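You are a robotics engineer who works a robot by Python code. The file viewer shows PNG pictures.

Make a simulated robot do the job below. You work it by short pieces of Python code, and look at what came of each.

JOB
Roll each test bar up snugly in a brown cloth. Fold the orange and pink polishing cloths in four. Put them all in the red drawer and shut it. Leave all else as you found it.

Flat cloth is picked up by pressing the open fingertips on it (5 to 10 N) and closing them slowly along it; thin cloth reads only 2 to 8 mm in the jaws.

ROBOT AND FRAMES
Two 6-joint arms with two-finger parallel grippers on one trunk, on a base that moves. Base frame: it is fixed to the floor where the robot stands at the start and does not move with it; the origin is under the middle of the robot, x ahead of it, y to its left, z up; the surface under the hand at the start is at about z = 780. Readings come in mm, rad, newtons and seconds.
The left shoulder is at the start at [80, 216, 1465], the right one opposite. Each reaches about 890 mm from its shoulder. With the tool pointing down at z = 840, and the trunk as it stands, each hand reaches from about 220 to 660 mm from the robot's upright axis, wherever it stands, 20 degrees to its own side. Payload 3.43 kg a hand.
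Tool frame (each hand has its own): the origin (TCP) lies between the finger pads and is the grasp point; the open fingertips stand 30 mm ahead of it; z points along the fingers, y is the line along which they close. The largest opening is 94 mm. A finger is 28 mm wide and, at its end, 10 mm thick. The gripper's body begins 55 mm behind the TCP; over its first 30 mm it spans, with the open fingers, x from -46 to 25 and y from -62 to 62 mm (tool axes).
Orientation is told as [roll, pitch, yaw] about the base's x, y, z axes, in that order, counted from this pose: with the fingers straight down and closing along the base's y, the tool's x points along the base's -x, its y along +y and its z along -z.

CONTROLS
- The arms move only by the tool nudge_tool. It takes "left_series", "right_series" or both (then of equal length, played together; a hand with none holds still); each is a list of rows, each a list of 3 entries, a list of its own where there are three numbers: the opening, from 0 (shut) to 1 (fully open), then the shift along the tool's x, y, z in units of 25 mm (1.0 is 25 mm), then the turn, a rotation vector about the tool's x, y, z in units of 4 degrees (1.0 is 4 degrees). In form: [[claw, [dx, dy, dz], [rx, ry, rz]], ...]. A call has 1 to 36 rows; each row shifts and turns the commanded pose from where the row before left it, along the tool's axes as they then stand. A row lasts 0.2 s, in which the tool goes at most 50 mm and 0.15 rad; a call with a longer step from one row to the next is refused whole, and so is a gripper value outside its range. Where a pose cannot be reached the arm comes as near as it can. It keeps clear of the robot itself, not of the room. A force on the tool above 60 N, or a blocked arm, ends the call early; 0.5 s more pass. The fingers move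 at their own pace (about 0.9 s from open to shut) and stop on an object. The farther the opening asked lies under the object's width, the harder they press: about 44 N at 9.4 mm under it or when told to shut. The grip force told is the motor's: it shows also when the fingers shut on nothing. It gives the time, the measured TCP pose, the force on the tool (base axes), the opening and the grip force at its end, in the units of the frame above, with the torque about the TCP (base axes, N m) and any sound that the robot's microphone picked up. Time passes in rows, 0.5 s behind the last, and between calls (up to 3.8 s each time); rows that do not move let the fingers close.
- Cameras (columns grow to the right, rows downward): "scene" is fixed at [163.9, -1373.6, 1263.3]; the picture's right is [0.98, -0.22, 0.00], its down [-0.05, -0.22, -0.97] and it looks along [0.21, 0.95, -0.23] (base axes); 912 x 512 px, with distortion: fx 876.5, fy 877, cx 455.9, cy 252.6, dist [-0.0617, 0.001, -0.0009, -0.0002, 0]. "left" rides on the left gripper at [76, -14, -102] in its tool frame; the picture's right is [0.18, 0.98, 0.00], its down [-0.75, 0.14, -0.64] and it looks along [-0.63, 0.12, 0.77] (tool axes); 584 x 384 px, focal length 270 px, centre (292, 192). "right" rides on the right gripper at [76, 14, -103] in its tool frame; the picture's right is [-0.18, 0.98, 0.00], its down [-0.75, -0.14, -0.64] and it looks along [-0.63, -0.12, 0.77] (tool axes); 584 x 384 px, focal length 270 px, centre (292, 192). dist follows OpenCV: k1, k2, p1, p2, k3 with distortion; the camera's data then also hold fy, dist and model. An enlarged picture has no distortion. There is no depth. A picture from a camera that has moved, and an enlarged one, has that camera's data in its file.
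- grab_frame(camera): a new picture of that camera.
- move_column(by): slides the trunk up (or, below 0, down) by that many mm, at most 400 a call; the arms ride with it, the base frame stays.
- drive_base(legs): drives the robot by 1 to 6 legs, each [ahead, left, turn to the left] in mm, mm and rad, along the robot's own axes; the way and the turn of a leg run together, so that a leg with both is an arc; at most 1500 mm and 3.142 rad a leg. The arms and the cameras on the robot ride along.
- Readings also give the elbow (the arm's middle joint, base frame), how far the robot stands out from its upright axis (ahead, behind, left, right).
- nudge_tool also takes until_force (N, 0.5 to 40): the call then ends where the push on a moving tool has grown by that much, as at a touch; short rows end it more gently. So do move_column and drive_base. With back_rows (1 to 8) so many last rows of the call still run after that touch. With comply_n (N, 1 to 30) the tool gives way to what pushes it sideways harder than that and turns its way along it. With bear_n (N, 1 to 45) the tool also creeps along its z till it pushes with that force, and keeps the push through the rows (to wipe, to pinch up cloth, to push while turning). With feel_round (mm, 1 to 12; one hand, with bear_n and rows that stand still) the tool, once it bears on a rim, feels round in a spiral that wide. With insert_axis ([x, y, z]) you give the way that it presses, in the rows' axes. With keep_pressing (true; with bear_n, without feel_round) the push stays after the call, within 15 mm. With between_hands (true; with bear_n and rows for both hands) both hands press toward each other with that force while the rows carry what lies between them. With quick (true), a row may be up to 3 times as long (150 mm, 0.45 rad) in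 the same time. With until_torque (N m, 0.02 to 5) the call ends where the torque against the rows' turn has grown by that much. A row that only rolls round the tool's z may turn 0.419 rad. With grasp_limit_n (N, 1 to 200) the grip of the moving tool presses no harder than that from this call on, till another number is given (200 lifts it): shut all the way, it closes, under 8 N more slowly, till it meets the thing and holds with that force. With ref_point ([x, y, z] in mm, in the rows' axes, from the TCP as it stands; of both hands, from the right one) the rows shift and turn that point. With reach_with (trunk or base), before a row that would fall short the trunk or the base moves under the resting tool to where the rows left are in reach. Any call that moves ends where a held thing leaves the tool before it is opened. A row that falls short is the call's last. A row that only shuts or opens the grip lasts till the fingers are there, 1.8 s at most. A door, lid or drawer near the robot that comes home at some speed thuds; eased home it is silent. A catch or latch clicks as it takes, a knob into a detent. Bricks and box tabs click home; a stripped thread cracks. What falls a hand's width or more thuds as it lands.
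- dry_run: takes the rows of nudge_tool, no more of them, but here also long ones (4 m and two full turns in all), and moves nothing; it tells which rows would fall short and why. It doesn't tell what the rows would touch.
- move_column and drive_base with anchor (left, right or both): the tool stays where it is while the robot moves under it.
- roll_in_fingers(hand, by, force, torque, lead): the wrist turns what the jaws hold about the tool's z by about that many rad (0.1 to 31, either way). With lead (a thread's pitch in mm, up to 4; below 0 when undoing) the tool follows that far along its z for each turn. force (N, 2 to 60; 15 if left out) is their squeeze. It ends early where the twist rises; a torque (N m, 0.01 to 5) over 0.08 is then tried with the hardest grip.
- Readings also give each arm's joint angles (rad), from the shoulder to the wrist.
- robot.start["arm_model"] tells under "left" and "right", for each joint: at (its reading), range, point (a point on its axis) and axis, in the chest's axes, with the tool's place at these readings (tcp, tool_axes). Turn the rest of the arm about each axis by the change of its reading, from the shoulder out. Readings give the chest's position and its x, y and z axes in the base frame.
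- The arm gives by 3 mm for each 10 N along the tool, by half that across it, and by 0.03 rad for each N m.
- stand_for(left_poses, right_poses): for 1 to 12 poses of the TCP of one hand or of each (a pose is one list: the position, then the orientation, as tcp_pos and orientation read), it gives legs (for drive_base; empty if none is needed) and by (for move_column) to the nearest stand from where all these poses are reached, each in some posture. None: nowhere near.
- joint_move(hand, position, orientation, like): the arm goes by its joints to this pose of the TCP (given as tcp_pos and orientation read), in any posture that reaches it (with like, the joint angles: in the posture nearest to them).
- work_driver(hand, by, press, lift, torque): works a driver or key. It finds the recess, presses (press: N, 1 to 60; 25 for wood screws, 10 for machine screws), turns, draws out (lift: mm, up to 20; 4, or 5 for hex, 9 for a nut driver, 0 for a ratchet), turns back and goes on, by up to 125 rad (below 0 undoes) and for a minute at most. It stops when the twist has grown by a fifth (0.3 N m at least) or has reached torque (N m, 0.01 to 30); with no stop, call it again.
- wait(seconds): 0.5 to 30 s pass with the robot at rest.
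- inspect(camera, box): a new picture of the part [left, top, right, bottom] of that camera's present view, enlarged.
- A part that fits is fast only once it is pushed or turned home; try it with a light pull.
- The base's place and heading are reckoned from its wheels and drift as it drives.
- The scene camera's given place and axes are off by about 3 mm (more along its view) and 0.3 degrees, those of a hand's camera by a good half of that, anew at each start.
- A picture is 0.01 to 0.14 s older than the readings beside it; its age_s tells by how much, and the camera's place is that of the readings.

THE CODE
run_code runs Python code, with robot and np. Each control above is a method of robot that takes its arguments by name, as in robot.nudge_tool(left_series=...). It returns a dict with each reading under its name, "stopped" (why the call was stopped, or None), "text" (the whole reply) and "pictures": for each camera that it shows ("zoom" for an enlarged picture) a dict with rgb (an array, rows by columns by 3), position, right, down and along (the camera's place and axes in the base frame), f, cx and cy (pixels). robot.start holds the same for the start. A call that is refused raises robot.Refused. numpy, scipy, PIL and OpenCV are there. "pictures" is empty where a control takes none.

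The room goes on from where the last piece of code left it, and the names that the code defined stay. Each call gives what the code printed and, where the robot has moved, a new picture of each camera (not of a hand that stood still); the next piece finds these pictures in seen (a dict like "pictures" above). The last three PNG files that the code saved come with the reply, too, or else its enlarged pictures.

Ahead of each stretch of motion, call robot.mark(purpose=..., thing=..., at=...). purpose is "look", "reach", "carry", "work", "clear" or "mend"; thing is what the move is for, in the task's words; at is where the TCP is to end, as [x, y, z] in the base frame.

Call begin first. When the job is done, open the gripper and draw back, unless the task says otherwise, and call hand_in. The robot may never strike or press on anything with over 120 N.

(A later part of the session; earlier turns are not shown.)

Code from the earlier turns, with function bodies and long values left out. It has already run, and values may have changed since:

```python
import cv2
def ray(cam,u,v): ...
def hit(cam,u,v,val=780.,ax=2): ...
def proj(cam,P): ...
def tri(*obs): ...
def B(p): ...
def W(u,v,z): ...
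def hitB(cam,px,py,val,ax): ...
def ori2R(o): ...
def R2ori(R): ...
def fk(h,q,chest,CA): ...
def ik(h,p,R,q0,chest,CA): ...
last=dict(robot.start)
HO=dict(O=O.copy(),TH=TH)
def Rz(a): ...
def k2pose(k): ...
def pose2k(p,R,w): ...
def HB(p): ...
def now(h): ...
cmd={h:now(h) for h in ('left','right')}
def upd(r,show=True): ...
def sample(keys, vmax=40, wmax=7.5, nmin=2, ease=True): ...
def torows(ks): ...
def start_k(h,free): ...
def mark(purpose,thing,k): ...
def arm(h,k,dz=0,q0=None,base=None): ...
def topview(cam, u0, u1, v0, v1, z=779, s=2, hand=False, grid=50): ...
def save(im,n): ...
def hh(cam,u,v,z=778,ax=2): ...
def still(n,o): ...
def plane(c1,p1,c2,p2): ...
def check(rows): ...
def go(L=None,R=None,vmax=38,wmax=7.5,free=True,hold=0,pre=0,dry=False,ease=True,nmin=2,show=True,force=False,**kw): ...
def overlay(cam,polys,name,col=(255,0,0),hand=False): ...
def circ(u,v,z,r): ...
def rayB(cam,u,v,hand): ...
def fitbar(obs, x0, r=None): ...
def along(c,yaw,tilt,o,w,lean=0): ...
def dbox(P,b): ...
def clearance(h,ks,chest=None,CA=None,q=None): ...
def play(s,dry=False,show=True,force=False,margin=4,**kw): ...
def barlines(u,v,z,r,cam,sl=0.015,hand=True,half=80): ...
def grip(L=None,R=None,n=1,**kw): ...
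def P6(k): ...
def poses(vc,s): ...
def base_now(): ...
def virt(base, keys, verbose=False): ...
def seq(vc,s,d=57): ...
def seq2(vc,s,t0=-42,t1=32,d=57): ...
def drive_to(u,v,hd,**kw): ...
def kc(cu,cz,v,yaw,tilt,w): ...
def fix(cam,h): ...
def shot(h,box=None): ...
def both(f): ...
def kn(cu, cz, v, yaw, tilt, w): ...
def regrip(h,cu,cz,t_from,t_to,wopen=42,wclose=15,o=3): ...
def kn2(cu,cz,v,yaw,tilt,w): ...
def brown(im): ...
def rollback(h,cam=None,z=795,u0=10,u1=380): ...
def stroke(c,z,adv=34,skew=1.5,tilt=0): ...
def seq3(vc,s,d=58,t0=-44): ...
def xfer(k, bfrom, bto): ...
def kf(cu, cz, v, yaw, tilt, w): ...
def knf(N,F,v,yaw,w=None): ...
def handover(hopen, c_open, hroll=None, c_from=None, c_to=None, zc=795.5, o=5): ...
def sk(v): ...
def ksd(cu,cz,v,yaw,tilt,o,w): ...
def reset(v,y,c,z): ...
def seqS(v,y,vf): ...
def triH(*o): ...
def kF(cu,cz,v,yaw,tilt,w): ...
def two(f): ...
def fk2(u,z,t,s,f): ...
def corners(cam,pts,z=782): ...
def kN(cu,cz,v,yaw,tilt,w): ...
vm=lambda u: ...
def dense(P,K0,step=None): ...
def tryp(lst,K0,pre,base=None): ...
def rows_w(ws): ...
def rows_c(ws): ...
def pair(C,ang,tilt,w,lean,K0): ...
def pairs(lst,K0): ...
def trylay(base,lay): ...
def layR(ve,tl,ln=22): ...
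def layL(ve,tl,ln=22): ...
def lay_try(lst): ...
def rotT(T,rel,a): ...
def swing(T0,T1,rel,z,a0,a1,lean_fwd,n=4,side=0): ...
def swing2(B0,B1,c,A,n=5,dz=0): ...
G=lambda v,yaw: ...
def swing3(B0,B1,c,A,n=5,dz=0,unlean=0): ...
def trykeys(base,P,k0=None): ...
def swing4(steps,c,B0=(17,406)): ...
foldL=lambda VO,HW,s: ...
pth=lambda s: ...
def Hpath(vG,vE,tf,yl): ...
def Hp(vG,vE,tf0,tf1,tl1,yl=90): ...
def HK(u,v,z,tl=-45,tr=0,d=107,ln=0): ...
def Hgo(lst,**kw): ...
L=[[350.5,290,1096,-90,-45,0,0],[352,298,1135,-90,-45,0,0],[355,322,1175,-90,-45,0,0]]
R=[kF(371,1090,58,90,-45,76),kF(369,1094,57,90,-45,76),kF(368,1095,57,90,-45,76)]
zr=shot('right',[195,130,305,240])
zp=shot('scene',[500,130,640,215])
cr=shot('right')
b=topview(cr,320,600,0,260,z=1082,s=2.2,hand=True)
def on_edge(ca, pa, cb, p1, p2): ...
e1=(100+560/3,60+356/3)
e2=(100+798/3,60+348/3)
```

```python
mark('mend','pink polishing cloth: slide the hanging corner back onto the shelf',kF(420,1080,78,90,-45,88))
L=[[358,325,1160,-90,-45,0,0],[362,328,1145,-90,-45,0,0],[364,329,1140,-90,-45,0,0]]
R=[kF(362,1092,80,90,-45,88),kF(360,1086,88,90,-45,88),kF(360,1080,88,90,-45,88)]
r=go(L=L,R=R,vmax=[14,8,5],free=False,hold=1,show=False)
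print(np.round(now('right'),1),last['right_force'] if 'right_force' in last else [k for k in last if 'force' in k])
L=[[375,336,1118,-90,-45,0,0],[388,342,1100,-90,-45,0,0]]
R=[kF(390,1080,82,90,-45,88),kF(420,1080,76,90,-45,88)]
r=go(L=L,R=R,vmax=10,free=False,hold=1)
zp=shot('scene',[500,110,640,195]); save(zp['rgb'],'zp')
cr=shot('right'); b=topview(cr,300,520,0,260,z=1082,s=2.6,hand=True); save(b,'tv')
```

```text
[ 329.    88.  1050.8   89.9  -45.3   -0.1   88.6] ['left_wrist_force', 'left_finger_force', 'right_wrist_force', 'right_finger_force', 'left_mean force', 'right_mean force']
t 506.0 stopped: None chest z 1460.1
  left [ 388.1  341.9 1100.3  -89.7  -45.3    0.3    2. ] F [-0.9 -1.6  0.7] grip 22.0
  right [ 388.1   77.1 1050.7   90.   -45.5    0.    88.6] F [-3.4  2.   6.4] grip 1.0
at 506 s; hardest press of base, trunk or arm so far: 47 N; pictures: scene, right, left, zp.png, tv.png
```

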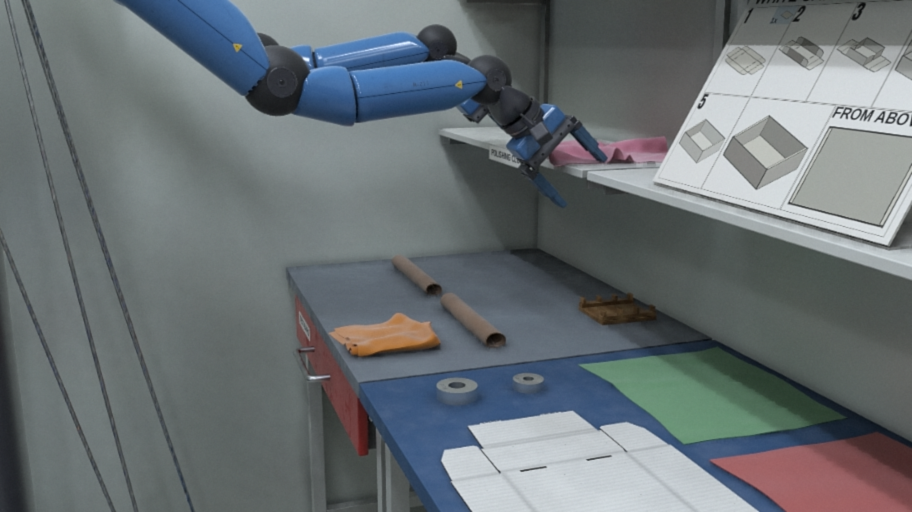

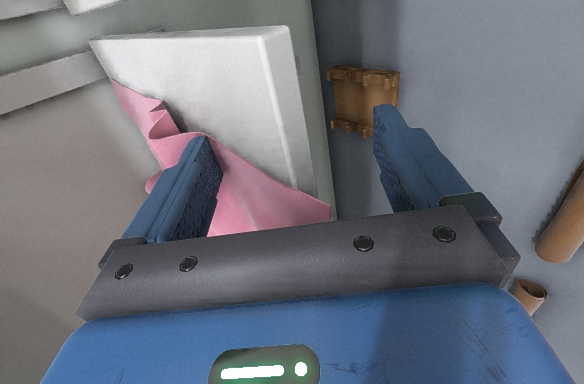

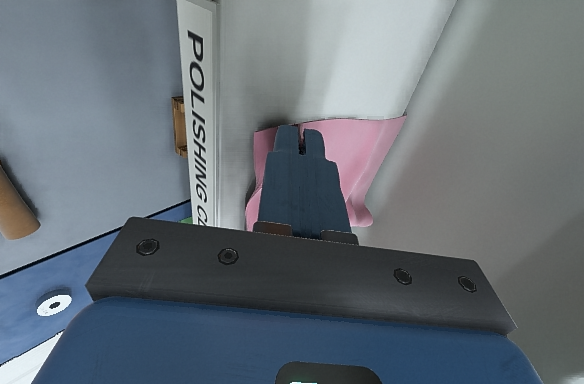

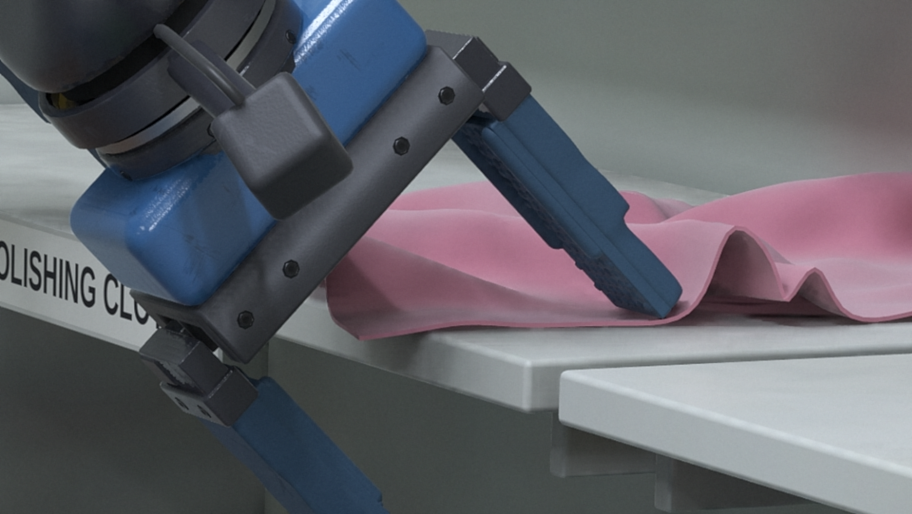

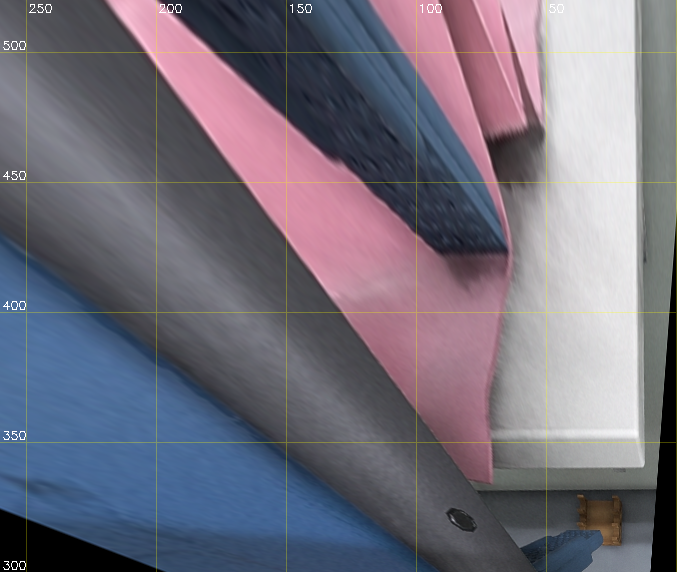

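```python
mark('reach','pink polishing cloth: right corner',[350.5,86,1088,90,-45,0,0])
R=[kF(418,1091,77,90,-45,86),kF(392,1094,83,90,-45,62),kF(367,1090,86,90,-45,38)]
r=go(R=R,vmax=[7,14,10],free=False,hold=1)
zp=shot('scene',[520,130,610,195]); save(zp['rgb'],'zp')
zr=shot('right',[220,90,370,230]); save(cv2.resize(zr['rgb'],None,fx=1.4,fy=1.4,interpolation=cv2.INTER_CUBIC),'zr')
```

```text
t 508.2 stopped: None chest z 1460.1
  left [ 388.6  341.7 1099.7  -89.7  -45.3    0.3    2. ] F [-0.9 -1.2 -0.1] grip 22.5
  right [ 353.5   86.3 1075.9   90.   -45.1    0.1   53.4] F [-0.2  0.6  3.2] grip 0.0
at 509 s; hardest press of base, trunk or arm so far: 47 N; pictures: scene, right, zp.png, zr.png
```

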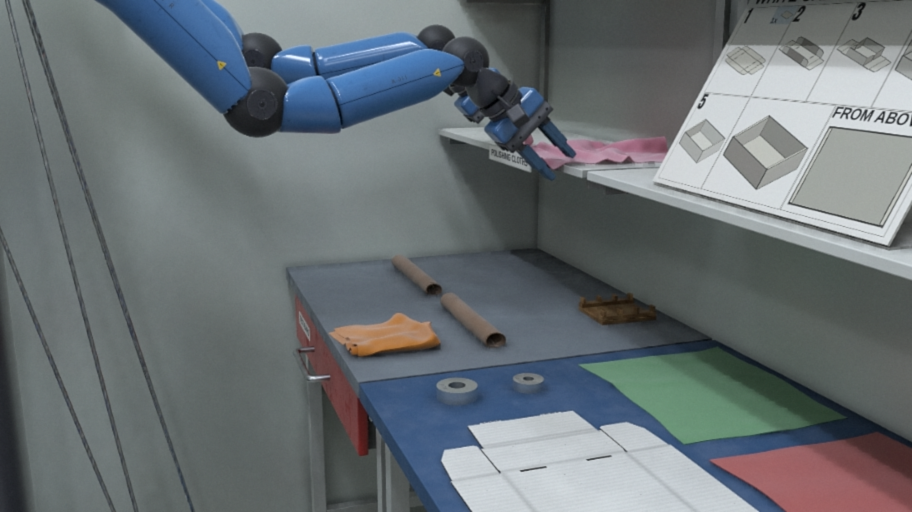

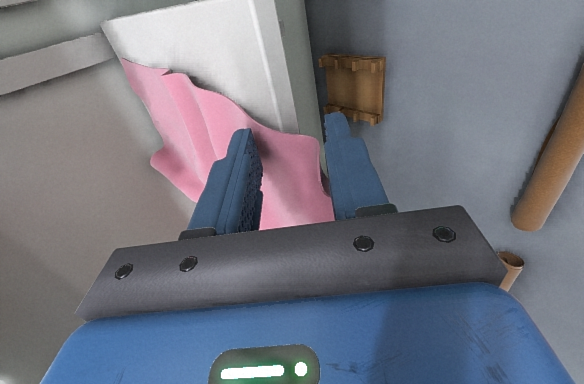

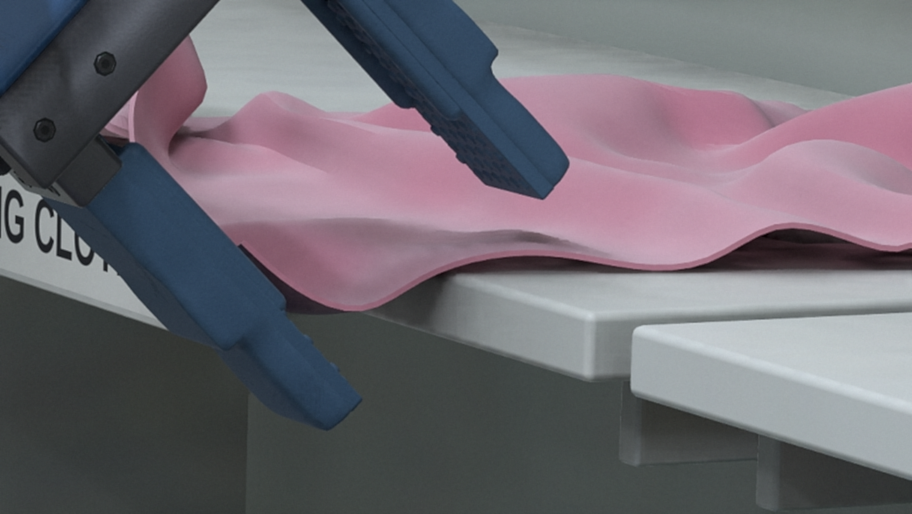

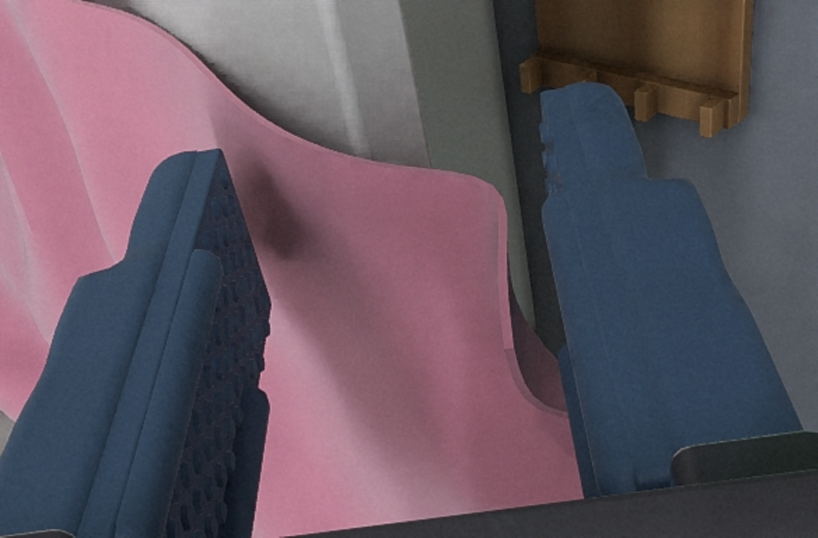

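```python
for a,b in [((505,348),(241,249)),((490,183),(355,308)),((260,115),(520,258))]:
    p,e=triH((zr,a[0]/1.4,a[1]/1.4),(zp,*b)); print(p,e)
def intool(h,p):
    P,R=k2pose(now(h)); return R.T@(HO['O']+Rz(HO['TH'])@np.array(p)-P)
print(intool('right',triH((zr,505/1.4,348/1.4),(zp,241,249))[0]))
print(hh(zr,360/1.4,160/1.4,1082),hh(zr,260/1.4,115/1.4,1084),hh(zr,160/1.4,35/1.4,1082))
print(now('right'))
```

```text
[ 326.4   97.8 1082.7] [2.6, 2.6]
[ 342.1   82.5 1070.1] [0.9, 0.9]
[ 376.    74.2 1080.7] [0.4, 0.4]
[-11.6  14.3   6. ]
[ 353.2   75.8 1082. ] [ 371.6   71.9 1084. ] [ 396.5   64.3 1082. ]
[ 353.5   86.3 1075.9   90.   -45.1    0.1   53.4]
at 509 s; hardest press of base, trunk or arm so far: 47 N; pictures: none, as the robot has not moved
```

```python
cmd['right'][6]=53
r=go(R=[[350.5,89,1083,90,-45,0,26],[346,93,1092,90,-45,0,0]],vmax=3.5,free=False,hold=4)
zp=shot('scene',[520,120,610,185]); save(zp['rgb'],'zp')
zr=shot('right',[230,90,350,200]); save(cv2.resize(zr['rgb'],None,fx=1.4,fy=1.4,interpolation=cv2.INTER_CUBIC),'zr')
```

```text
t 511.7 stopped: None chest z 1460.1
  left [ 388.6  341.6 1099.7  -89.7  -45.3    0.3    2. ] F [-0.9 -1.2 -0.1] grip 22.3
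  right [ 345.6   93.1 1092.1   90.   -44.9    0.     4.5] F [ 0.2 -0.8  1.9] grip 38.7
  > left_mean force: [-0.81, -1.28, -0.07]
  > right_mean force: [-0.36, -1.14, 1.47]
at 512 s; hardest press of base, trunk or arm so far: 47 N; pictures: scene, right, zp.png, zr.png
```

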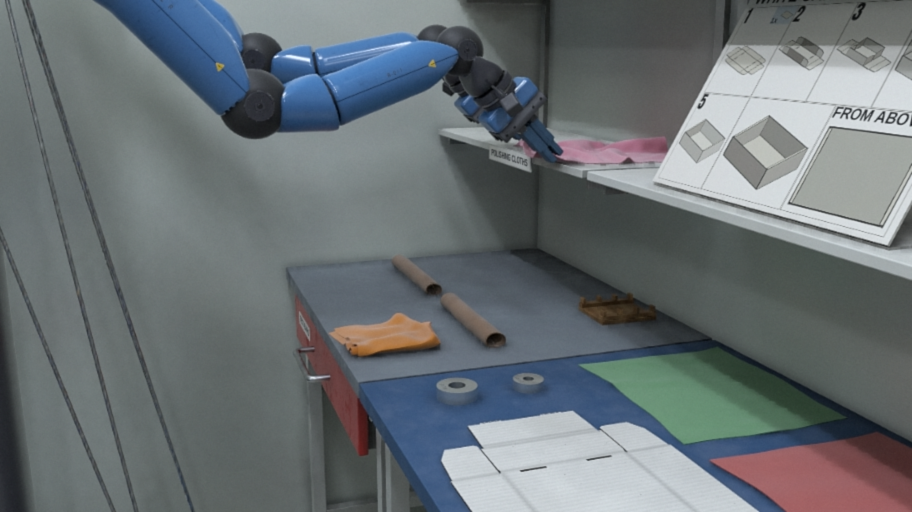

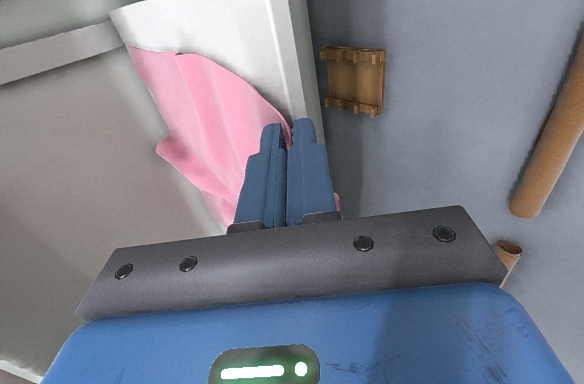

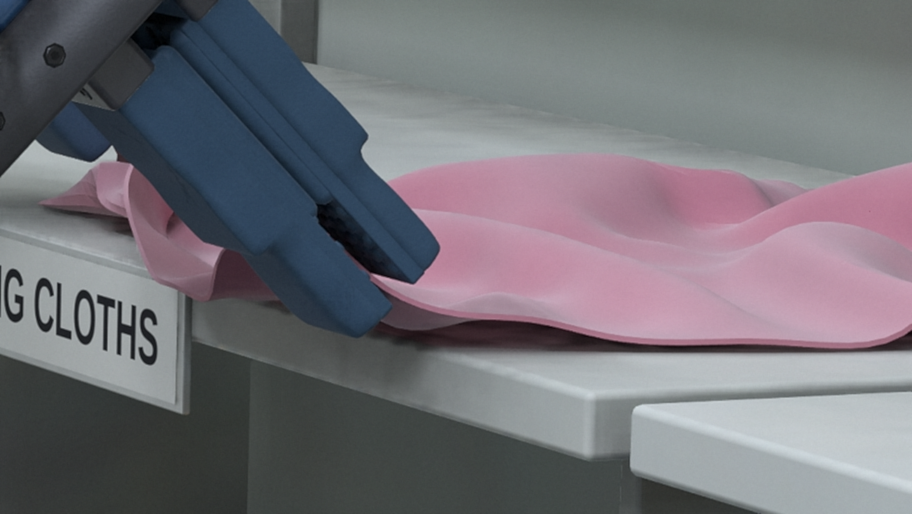

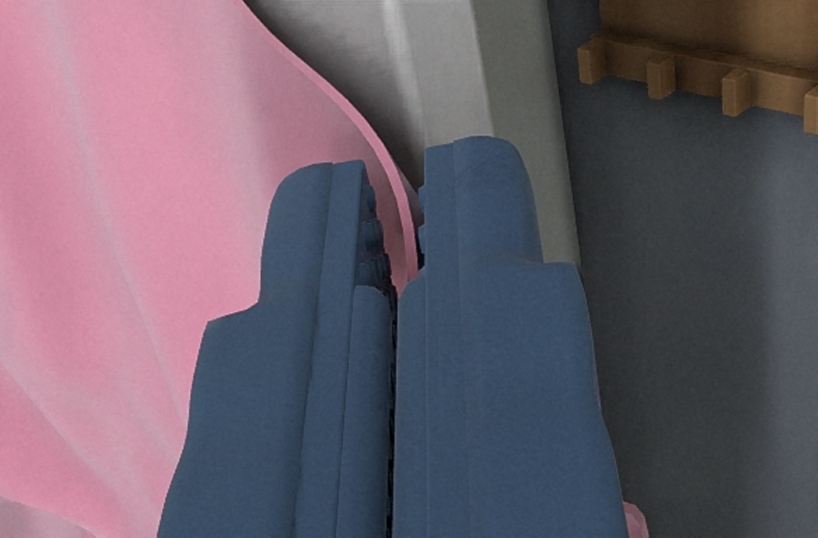

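```python
mark('carry','pink polishing cloth',[200,355,1160,-90,-40,0,0])
L=[[365,344,1112,-90,-45,0,0],[310,350,1135,-90,-45,0,0],[200,355,1160,-90,-40,0,0]]
R=[[342,92,1108,90,-45,0,0],[305,90,1133,90,-45,0,0],[200,87,1160,90,-40,0,0]]
r=go(L=L,R=R,vmax=[12,20,24],free=False,hold=2)
zp=shot('scene',[400,60,600,320]); save(zp['rgb'],'zp')
```

```text
t 516.1 stopped: None chest z 1460.1
  left [ 200.2  354.6 1159.3  -90.   -40.1    0.1    2. ] F [ 2.7  0.6 -0.6] grip 22.0
  right [ 200.    87.5 1159.8   90.1  -39.8   -0.1    5.2] F [-0.3  1.1  2.4] grip 25.4
  > left_mean force: [2.64, 0.69, -0.73]
  > right_mean force: [-0.01, 0.61, 2.64]
at 516 s; hardest press of base, trunk or arm so far: 47 N; pictures: scene, right, left, zp.png
```

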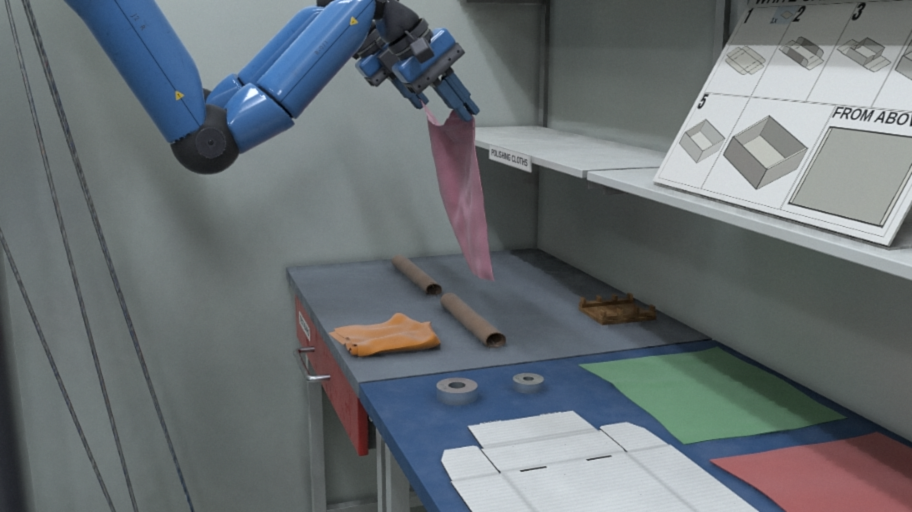

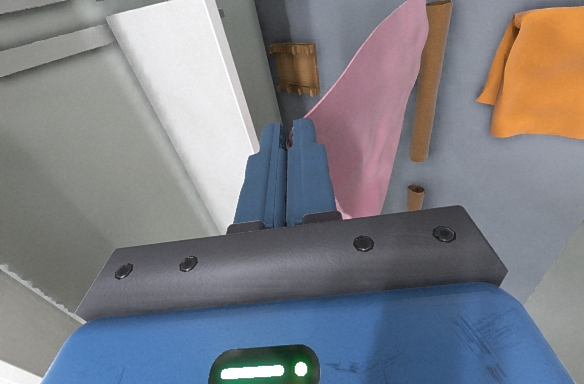

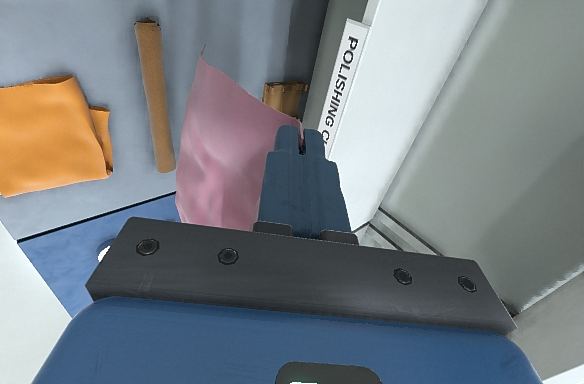

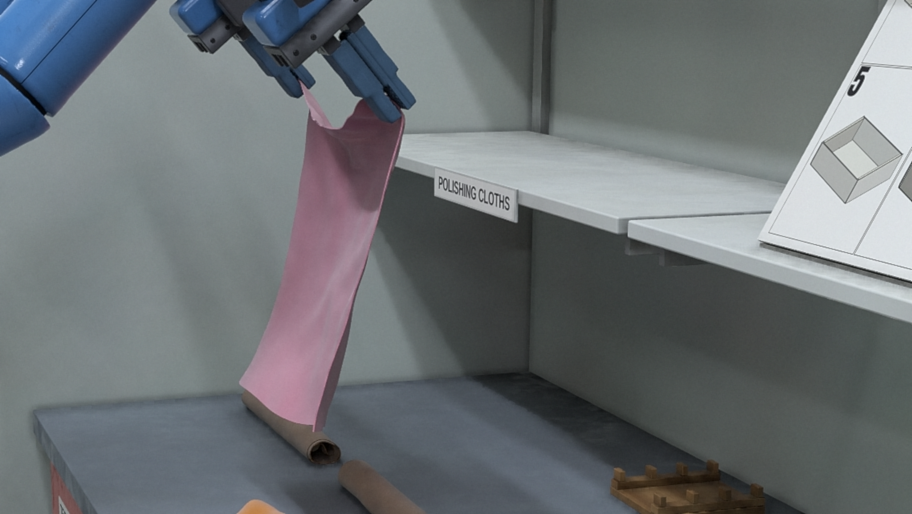

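```python
upd(robot.wait(seconds=1.5))
zp=shot('scene',[400,70,520,150]); save(zp['rgb'],'zp')
zq=shot('scene',[380,80,560,300]); save(zq['rgb'],'zq')
zl=shot('left',[250,95,340,165]); zr=shot('right',[250,95,340,165]); save(np.hstack([zl['rgb'],zr['rgb']]),'h')
```

```text
t 521.8 stopped: None chest z 1460.1
  left [ 200.3  354.5 1159.4  -90.   -40.2    0.1    2. ] F [ 2.6  0.6 -0.5] grip 21.6
  right [ 200.    87.5 1159.9   90.1  -39.9   -0.1    5.2] F [-0.3  1.   2.5] grip 25.1
  > left_mean force: [2.58, 0.92, -0.5]
  > right_mean force: [-0.35, 1.09, 2.48]
at 522 s; hardest press of base, trunk or arm so far: 47 N; pictures: scene, zp.png, zq.png, h.png
```

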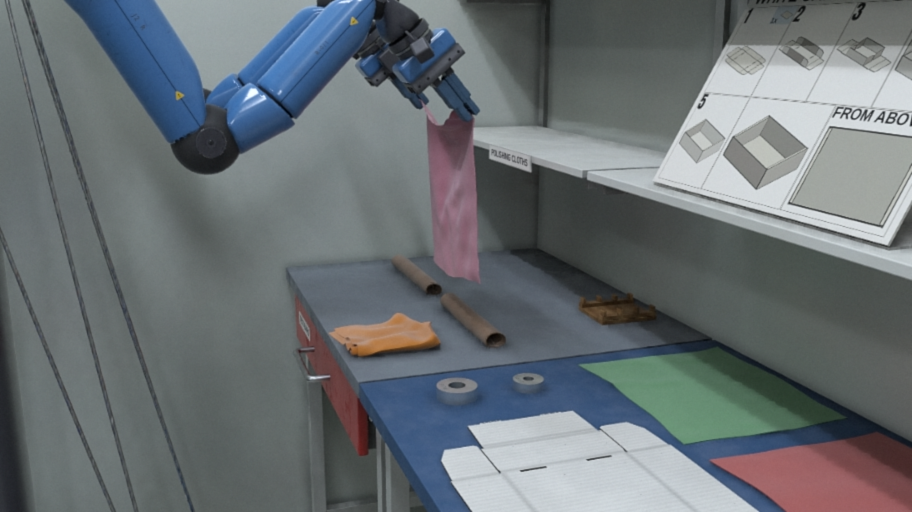

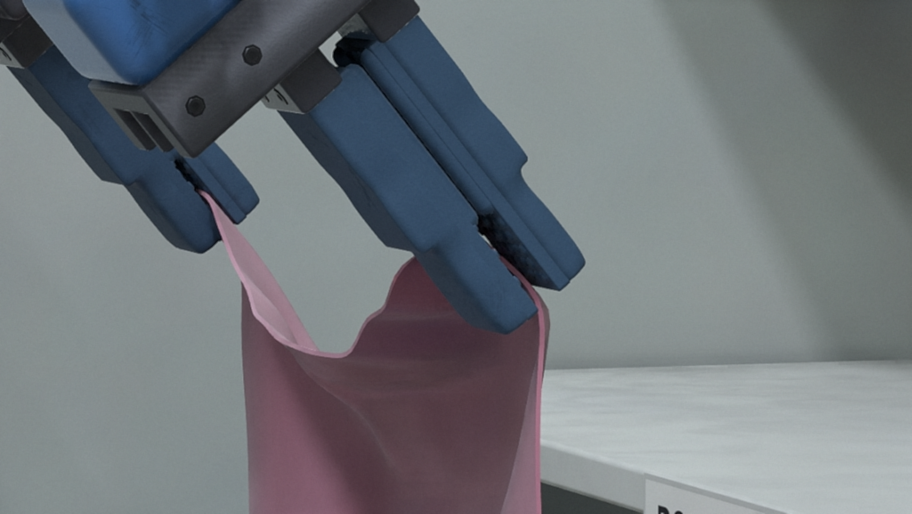

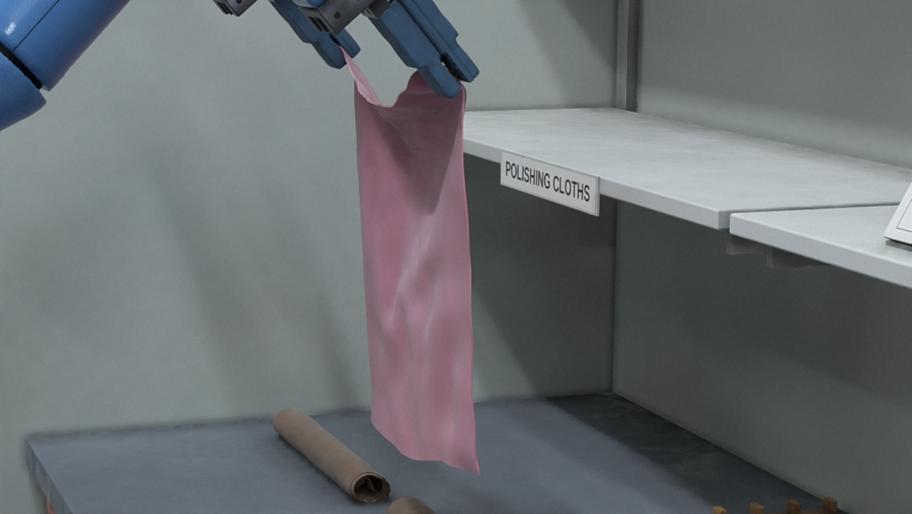

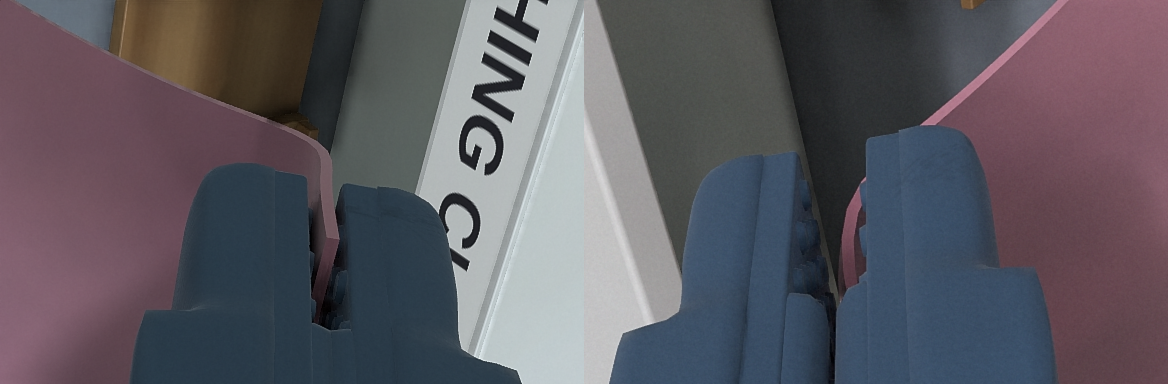

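```python
cl=shot('left'); cr=shot('right'); zq=shot('scene',[420,245,500,295]); save(zq['rgb'],'zq')
save(np.hstack([cv2.resize(cl['rgb'][:240,130:330],None,fx=3,fy=3,interpolation=cv2.INTER_CUBIC),cv2.resize(cr['rgb'][:240,270:470],None,fx=3,fy=3,interpolation=cv2.INTER_CUBIC)]),'h')
```

```text
at 522 s; hardest press of base, trunk or arm so far: 47 N; pictures: zq.png, h.png
```

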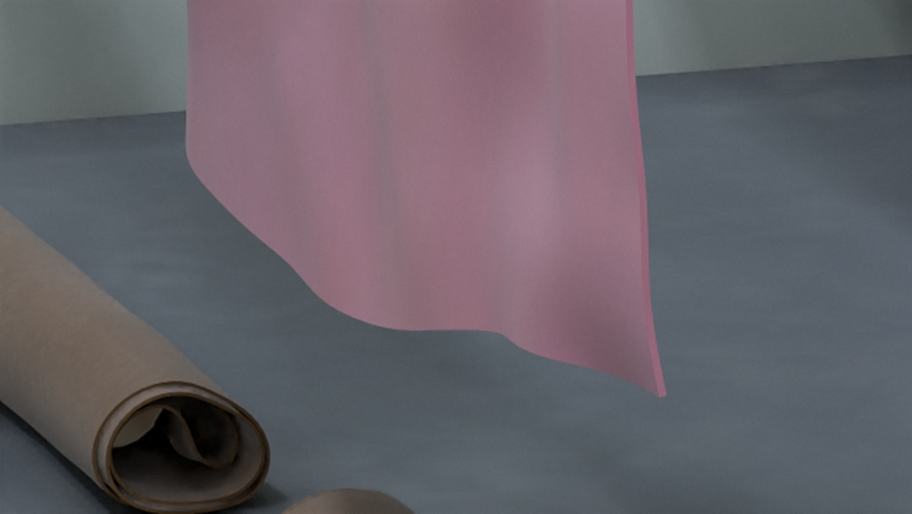

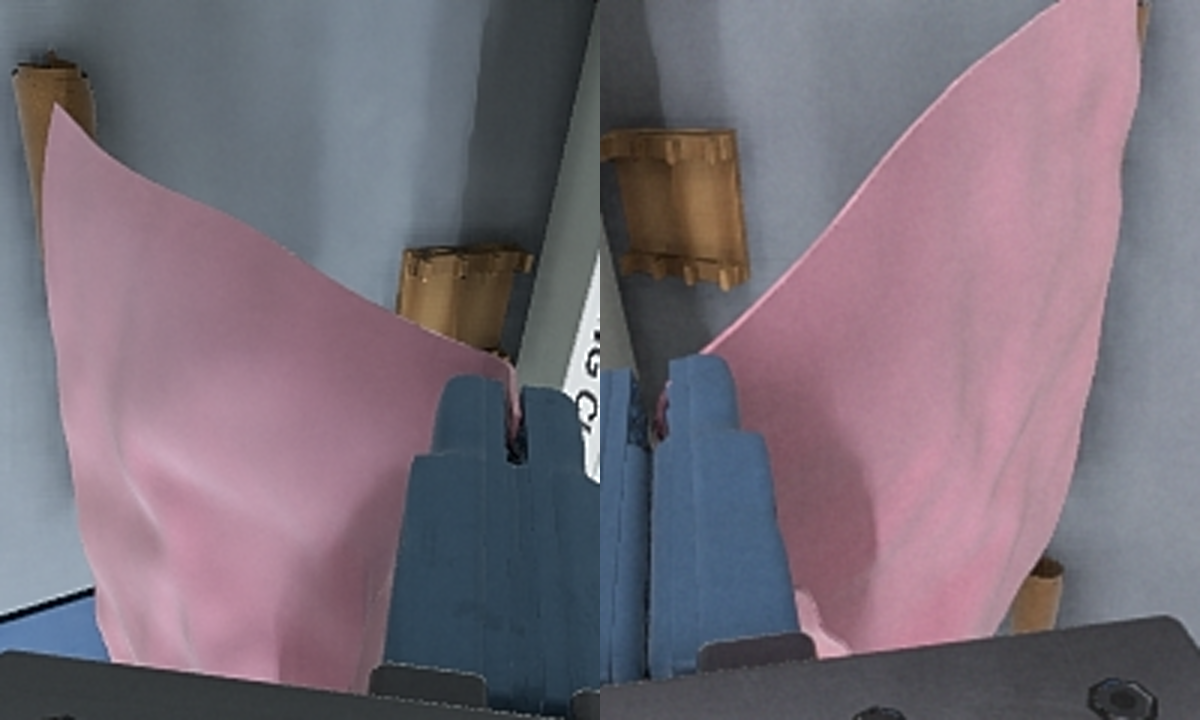

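```python
print('left bottom',triH((cl,130+55/3,102/3),(zq,188,160)))
print('right bottom',on_edge(zq,(663,395),cr,(270+(900-600)/3,135/3),(270+(1055-600)/3,3/3)), hitB(zq,663,395,85,1))
print('mid',hitB(zq,400,330,200,1))
```

```text
left bottom (array([220.9, 338.7, 868.3]), [0.5, 0.5])
right bottom [208.3  50.6 899.4] [221.1  85.  889.4]
mid [216.  200.  871.5]
at 522 s; hardest press of base, trunk or arm so far: 47 N; pictures: none, as the robot has not moved
```

```python
def PK(u,z,tl,du=0,dz=-25,vl=594,vr=309,tr=None): return [u,vl,z,-90,tl,0,0],[u+du,vr,z+dz,90,tl if tr is None else tr,0,0]
seq=[PK(80,1140,-34,vl=545,vr=268,dz=-15),PK(-15,1110,-26),PK(-48,1090,-26),PK(-52,1048,-26),PK(5,1041,-26),PK(58,1036,-26),PK(98,988,-26),PK(135,942,-26),PK(178,940,-26),
     PK(170,922,-26,-1,-26),PK(130,900,-28,7,-22),PK(90,862,-31,14,-15),PK(62,822,-29,19,-7),PK(28,792,-26,25,0)]
b=base_now(); base=[b[0],400,b[2],0]
kl=now('left'); kr=now('right'); kl[1]+=400-b[1]; kr[1]+=400-b[1]
print(trykeys(base,dict(L=[s[0] for s in seq],R=[s[1] for s in seq]),(kl,kr)))
```

```text
(21, ['every row is in reach'])
at 522 s; hardest press of base, trunk or arm so far: 47 N; pictures: scene
```

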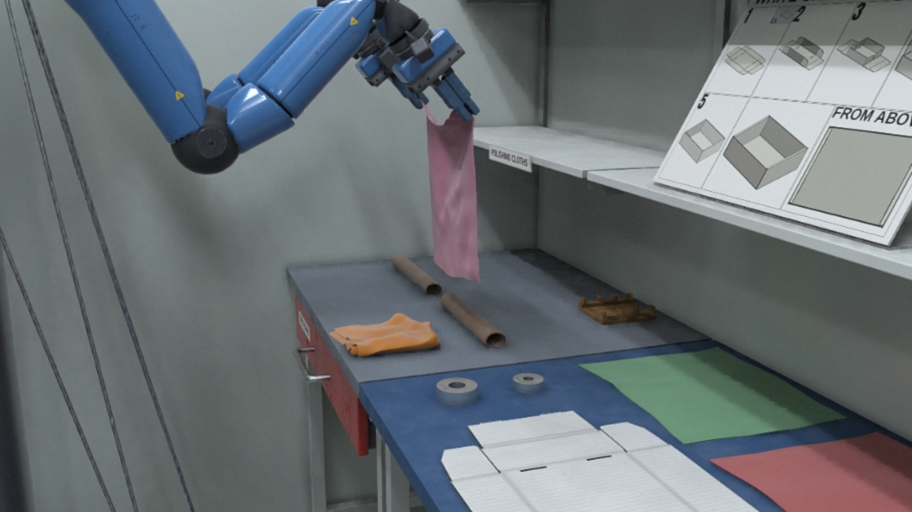

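```python
mark('carry','pink polishing cloth',seq[3][0])
b=base_now(); drive_to(b[0],400,0)
cmd['left'][6]=0; cmd['right'][6]=0
go(L=[s[0] for s in seq],R=[s[1] for s in seq],dry=True);
```

```text
leg [  0.  130.3] -0.00030611527598889415
t 523.9 stopped: None chest z 1460.1
  left [ 200.5  484.4 1159.2  -90.2  -40.2   -0.1    2. ] F [ 0.8 -0.4 -1.2] grip 21.9
  right [ 199.9  217.3 1160.1   90.   -39.9   -0.2    5.2] F [-0.6  0.9  3.4] grip 25.3
base [-449.7  400.5 1460.1   -0. ]
left clearance [(43.0, ('cam', 'wallL'), 19), (69.5, ('upperarm', 'wallL'), 8), (76.5, ('fore', 'wallL'), 8)] ikerr 1.4 q_end [-0.07, -0.13, 0.0, 1.52, -0.04, -0.94, -1.48]
right clearance [(70.0, ('body', 'bench'), 22), (95.9, ('wrist', 'bench'), 22), (108.7, ('cam', 'bench'), 22)] ikerr 0.0 q_end [-0.37, 0.0, 0.0, 1.38, -0.19, -0.97, -1.12]
rows 23 reach ok
at 525 s; hardest press of base, trunk or arm so far: 47 N; pictures: scene, right, left
```

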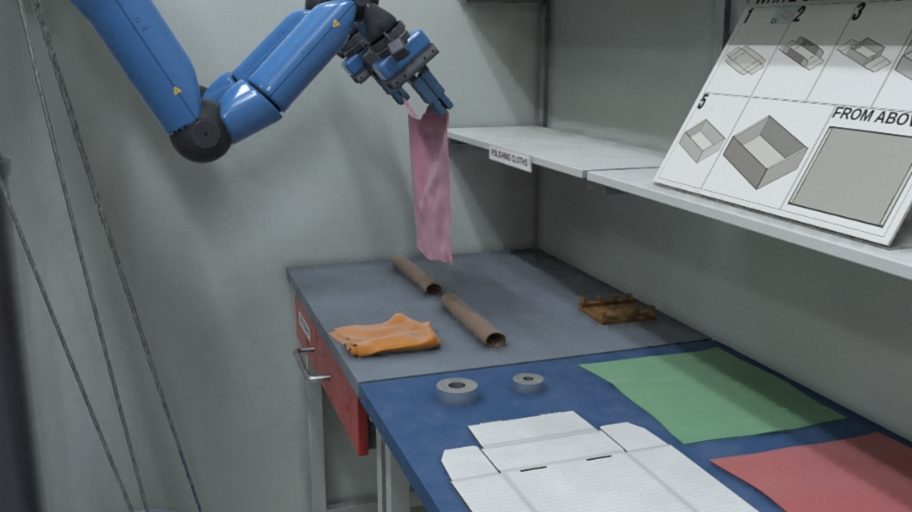

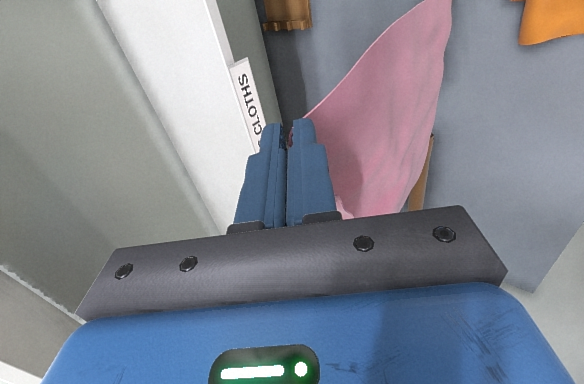

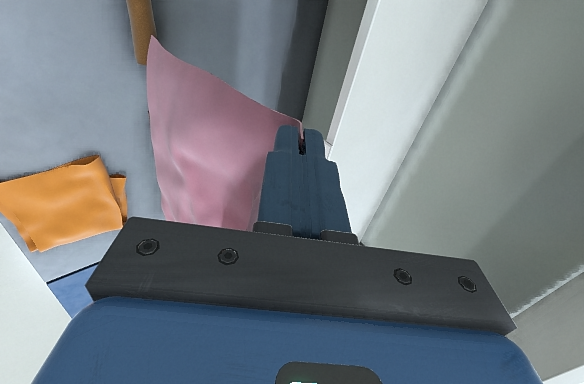

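```python
print(now('left'),now('right'),cmd,base_now())
cs=shot('scene'); save(cs['rgb'],'s')
```

```text
[ 200.5  484.4 1159.2  -90.2  -40.2   -0.1    2. ] [ 199.9  217.3 1160.1   90.   -39.9   -0.2    5.2] {'left': array([ 200.5,  484.4, 1159.2,  -90.2,  -40.2,   -0.1,    0. ]), 'right': array([ 199.9,  217.3, 1160.1,   90. ,  -39.9,   -0.2,    0. ])} [-449.7  400.5 1460.1   -0. ]
at 525 s; hardest press of base, trunk or arm so far: 47 N; pictures: s.png
```

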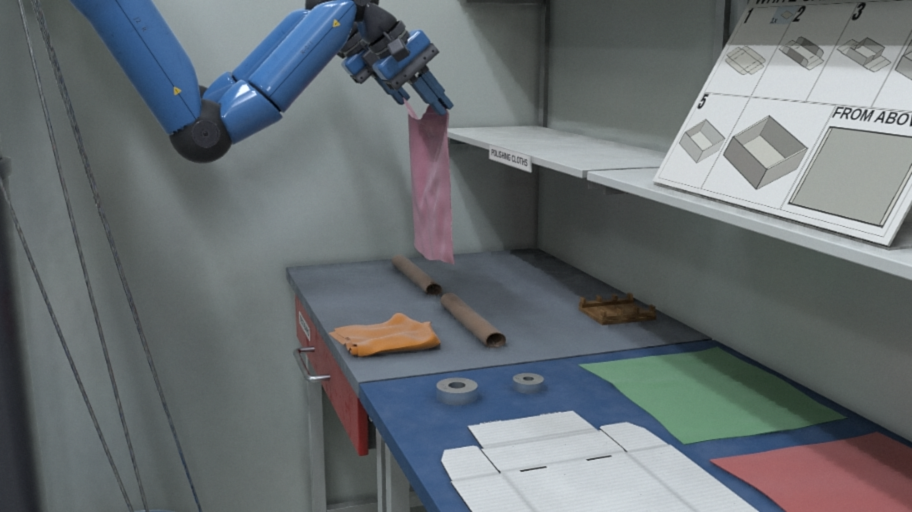

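```python
mark('carry','pink polishing cloth',seq[3][0])
r=go(L=[s[0] for s in seq[:4]],R=[s[1] for s in seq[:4]],vmax=[24,22,12,10],hold=2)
zq=shot('scene',[230,110,450,350]); save(zq['rgb'],'zq')
```

```text
t 530.2 stopped: None chest z 1460.1
  left [ -52.1  592.6 1048.7  -90.   -26.2    0.2    1.9] F [ 1.5 -0.8 -0.8] grip 22.4
  right [ -52.4  307.1 1023.2   89.9  -26.     0.1    5.2] F [-1.   0.1  2.7] grip 25.2
  > left_mean force: [1.13, -0.03, 0.25]
  > right_mean force: [-0.87, -0.12, 2.75]
at 531 s; hardest press of base, trunk or arm so far: 47 N; pictures: scene, right, left, zq.png
```

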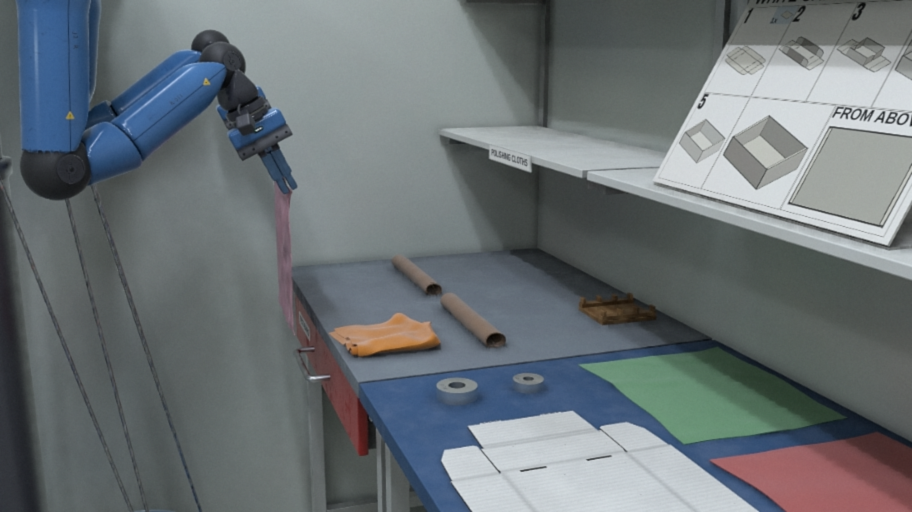

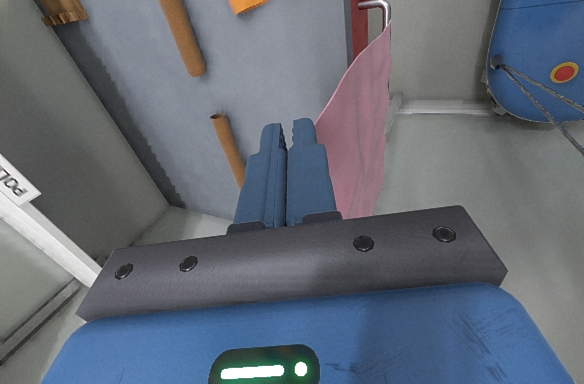

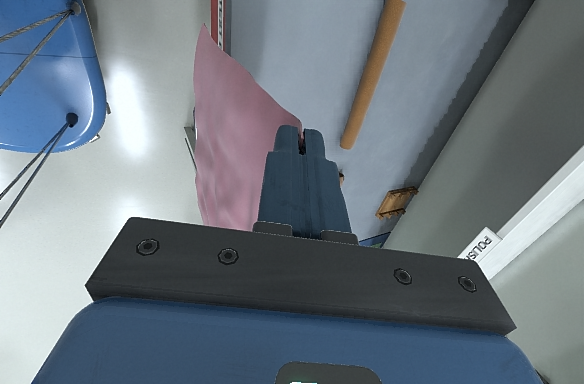

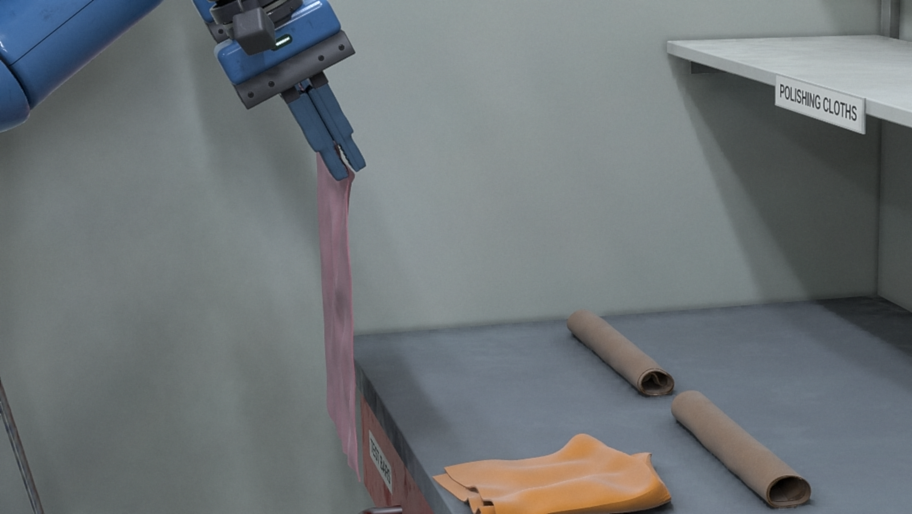

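```python
print(hitB(zq,358,480,305,1),hitB(zq,328,412,600,1))
mark('work','pink polishing cloth: lay it out',seq[7][0])
r=go(L=[s[0] for s in seq[4:8]],R=[s[1] for s in seq[4:8]],vmax=[14,14,16,14],hold=1)
zq=shot('scene',[270,190,450,350]); save(zq['rgb'],'zq')
cl=shot('left'); cr=shot('right')
a=topview(cl,-40,220,380,660,z=782,s=2,hand=True); b=topview(cr,-40,220,240,520,z=782,s=2,hand=True)
save(np.hstack([a,b]),'tv')
```

```text
[-52.1 305.  761.6] [-39.  600.  736.6]
t 535.8 stopped: None chest z 1460.1
  left [134.1 594.  941.6 -90.  -26.   -0.3   1.9] F [-0.6 -2.2  0.7] grip 22.3
  right [135.  310.6 917.   89.8 -26.    0.1   5.2] F [-2.9  0.8  3.4] grip 25.5
at 537 s; hardest press of base, trunk or arm so far: 47 N; pictures: scene, right, left, zq.png, tv.png
```

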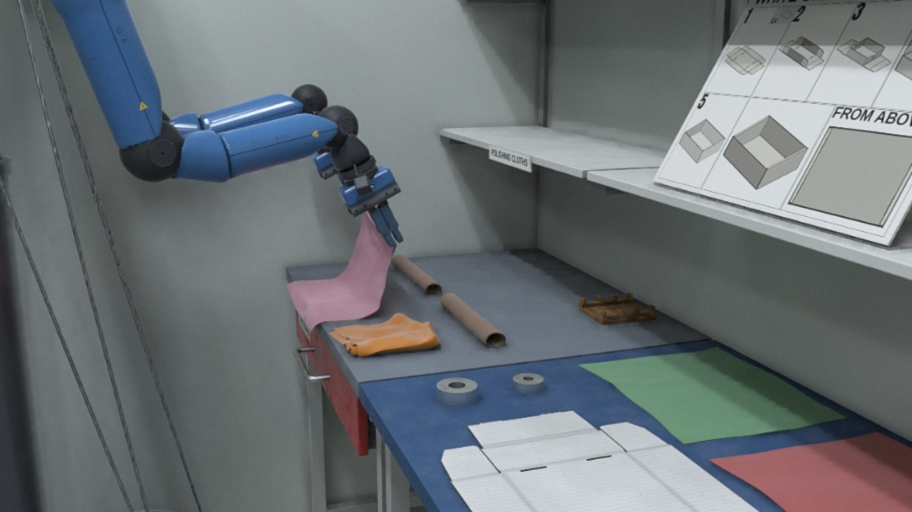

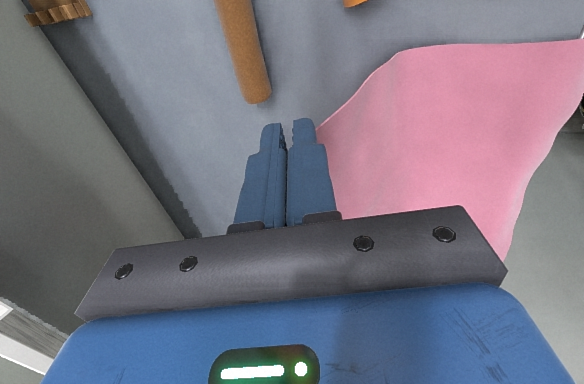

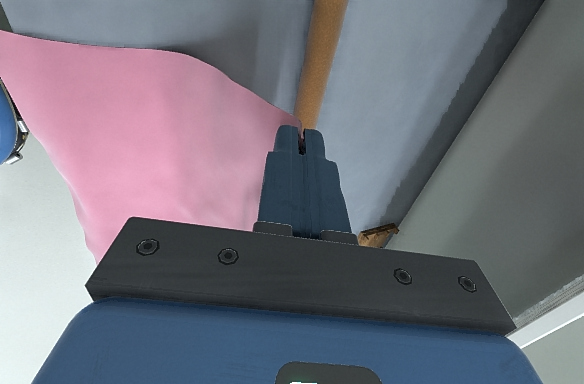

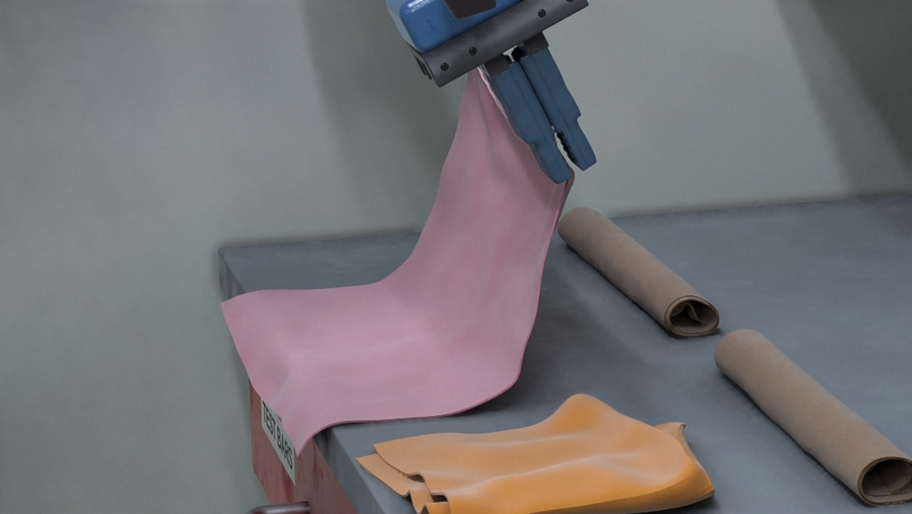

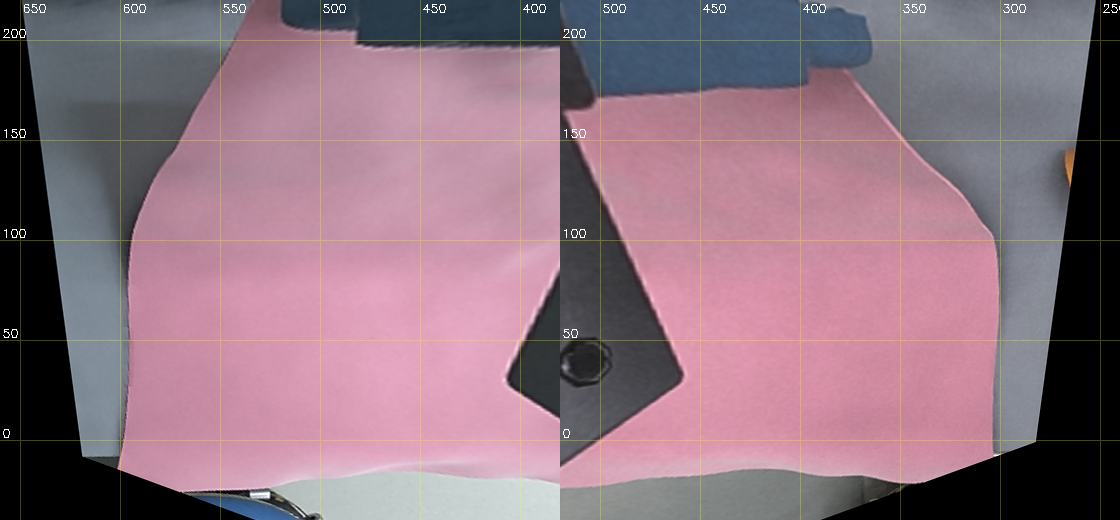

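```python
r=go(L=[[145,594,942,-90,-26,0,0]],R=[[153,309,917,90,-26,0,0]],vmax=6,hold=1)
zq=shot('scene',[275,265,385,345]); save(zq['rgb'],'zq')
cl=shot('left'); cr=shot('right')
a=topview(cl,-40,160,380,660,z=782,s=2,hand=True); b=topview(cr,-40,160,240,520,z=782,s=2,hand=True)
save(np.hstack([a,b]),'tv')
```

```text
t 537.9 stopped: None chest z 1460.1
  left [145.3 594.1 941.7 -90.  -25.6  -0.1   1.9] F [ 0.4  0.3 -1.3] grip 21.9
  right [153.  309.  916.7  90.5 -25.7  -0.1   5.2] F [-1.8  0.7  2.4] grip 25.5
at 538 s; hardest press of base, trunk or arm so far: 47 N; pictures: scene, right, left, zq.png, tv.png
```

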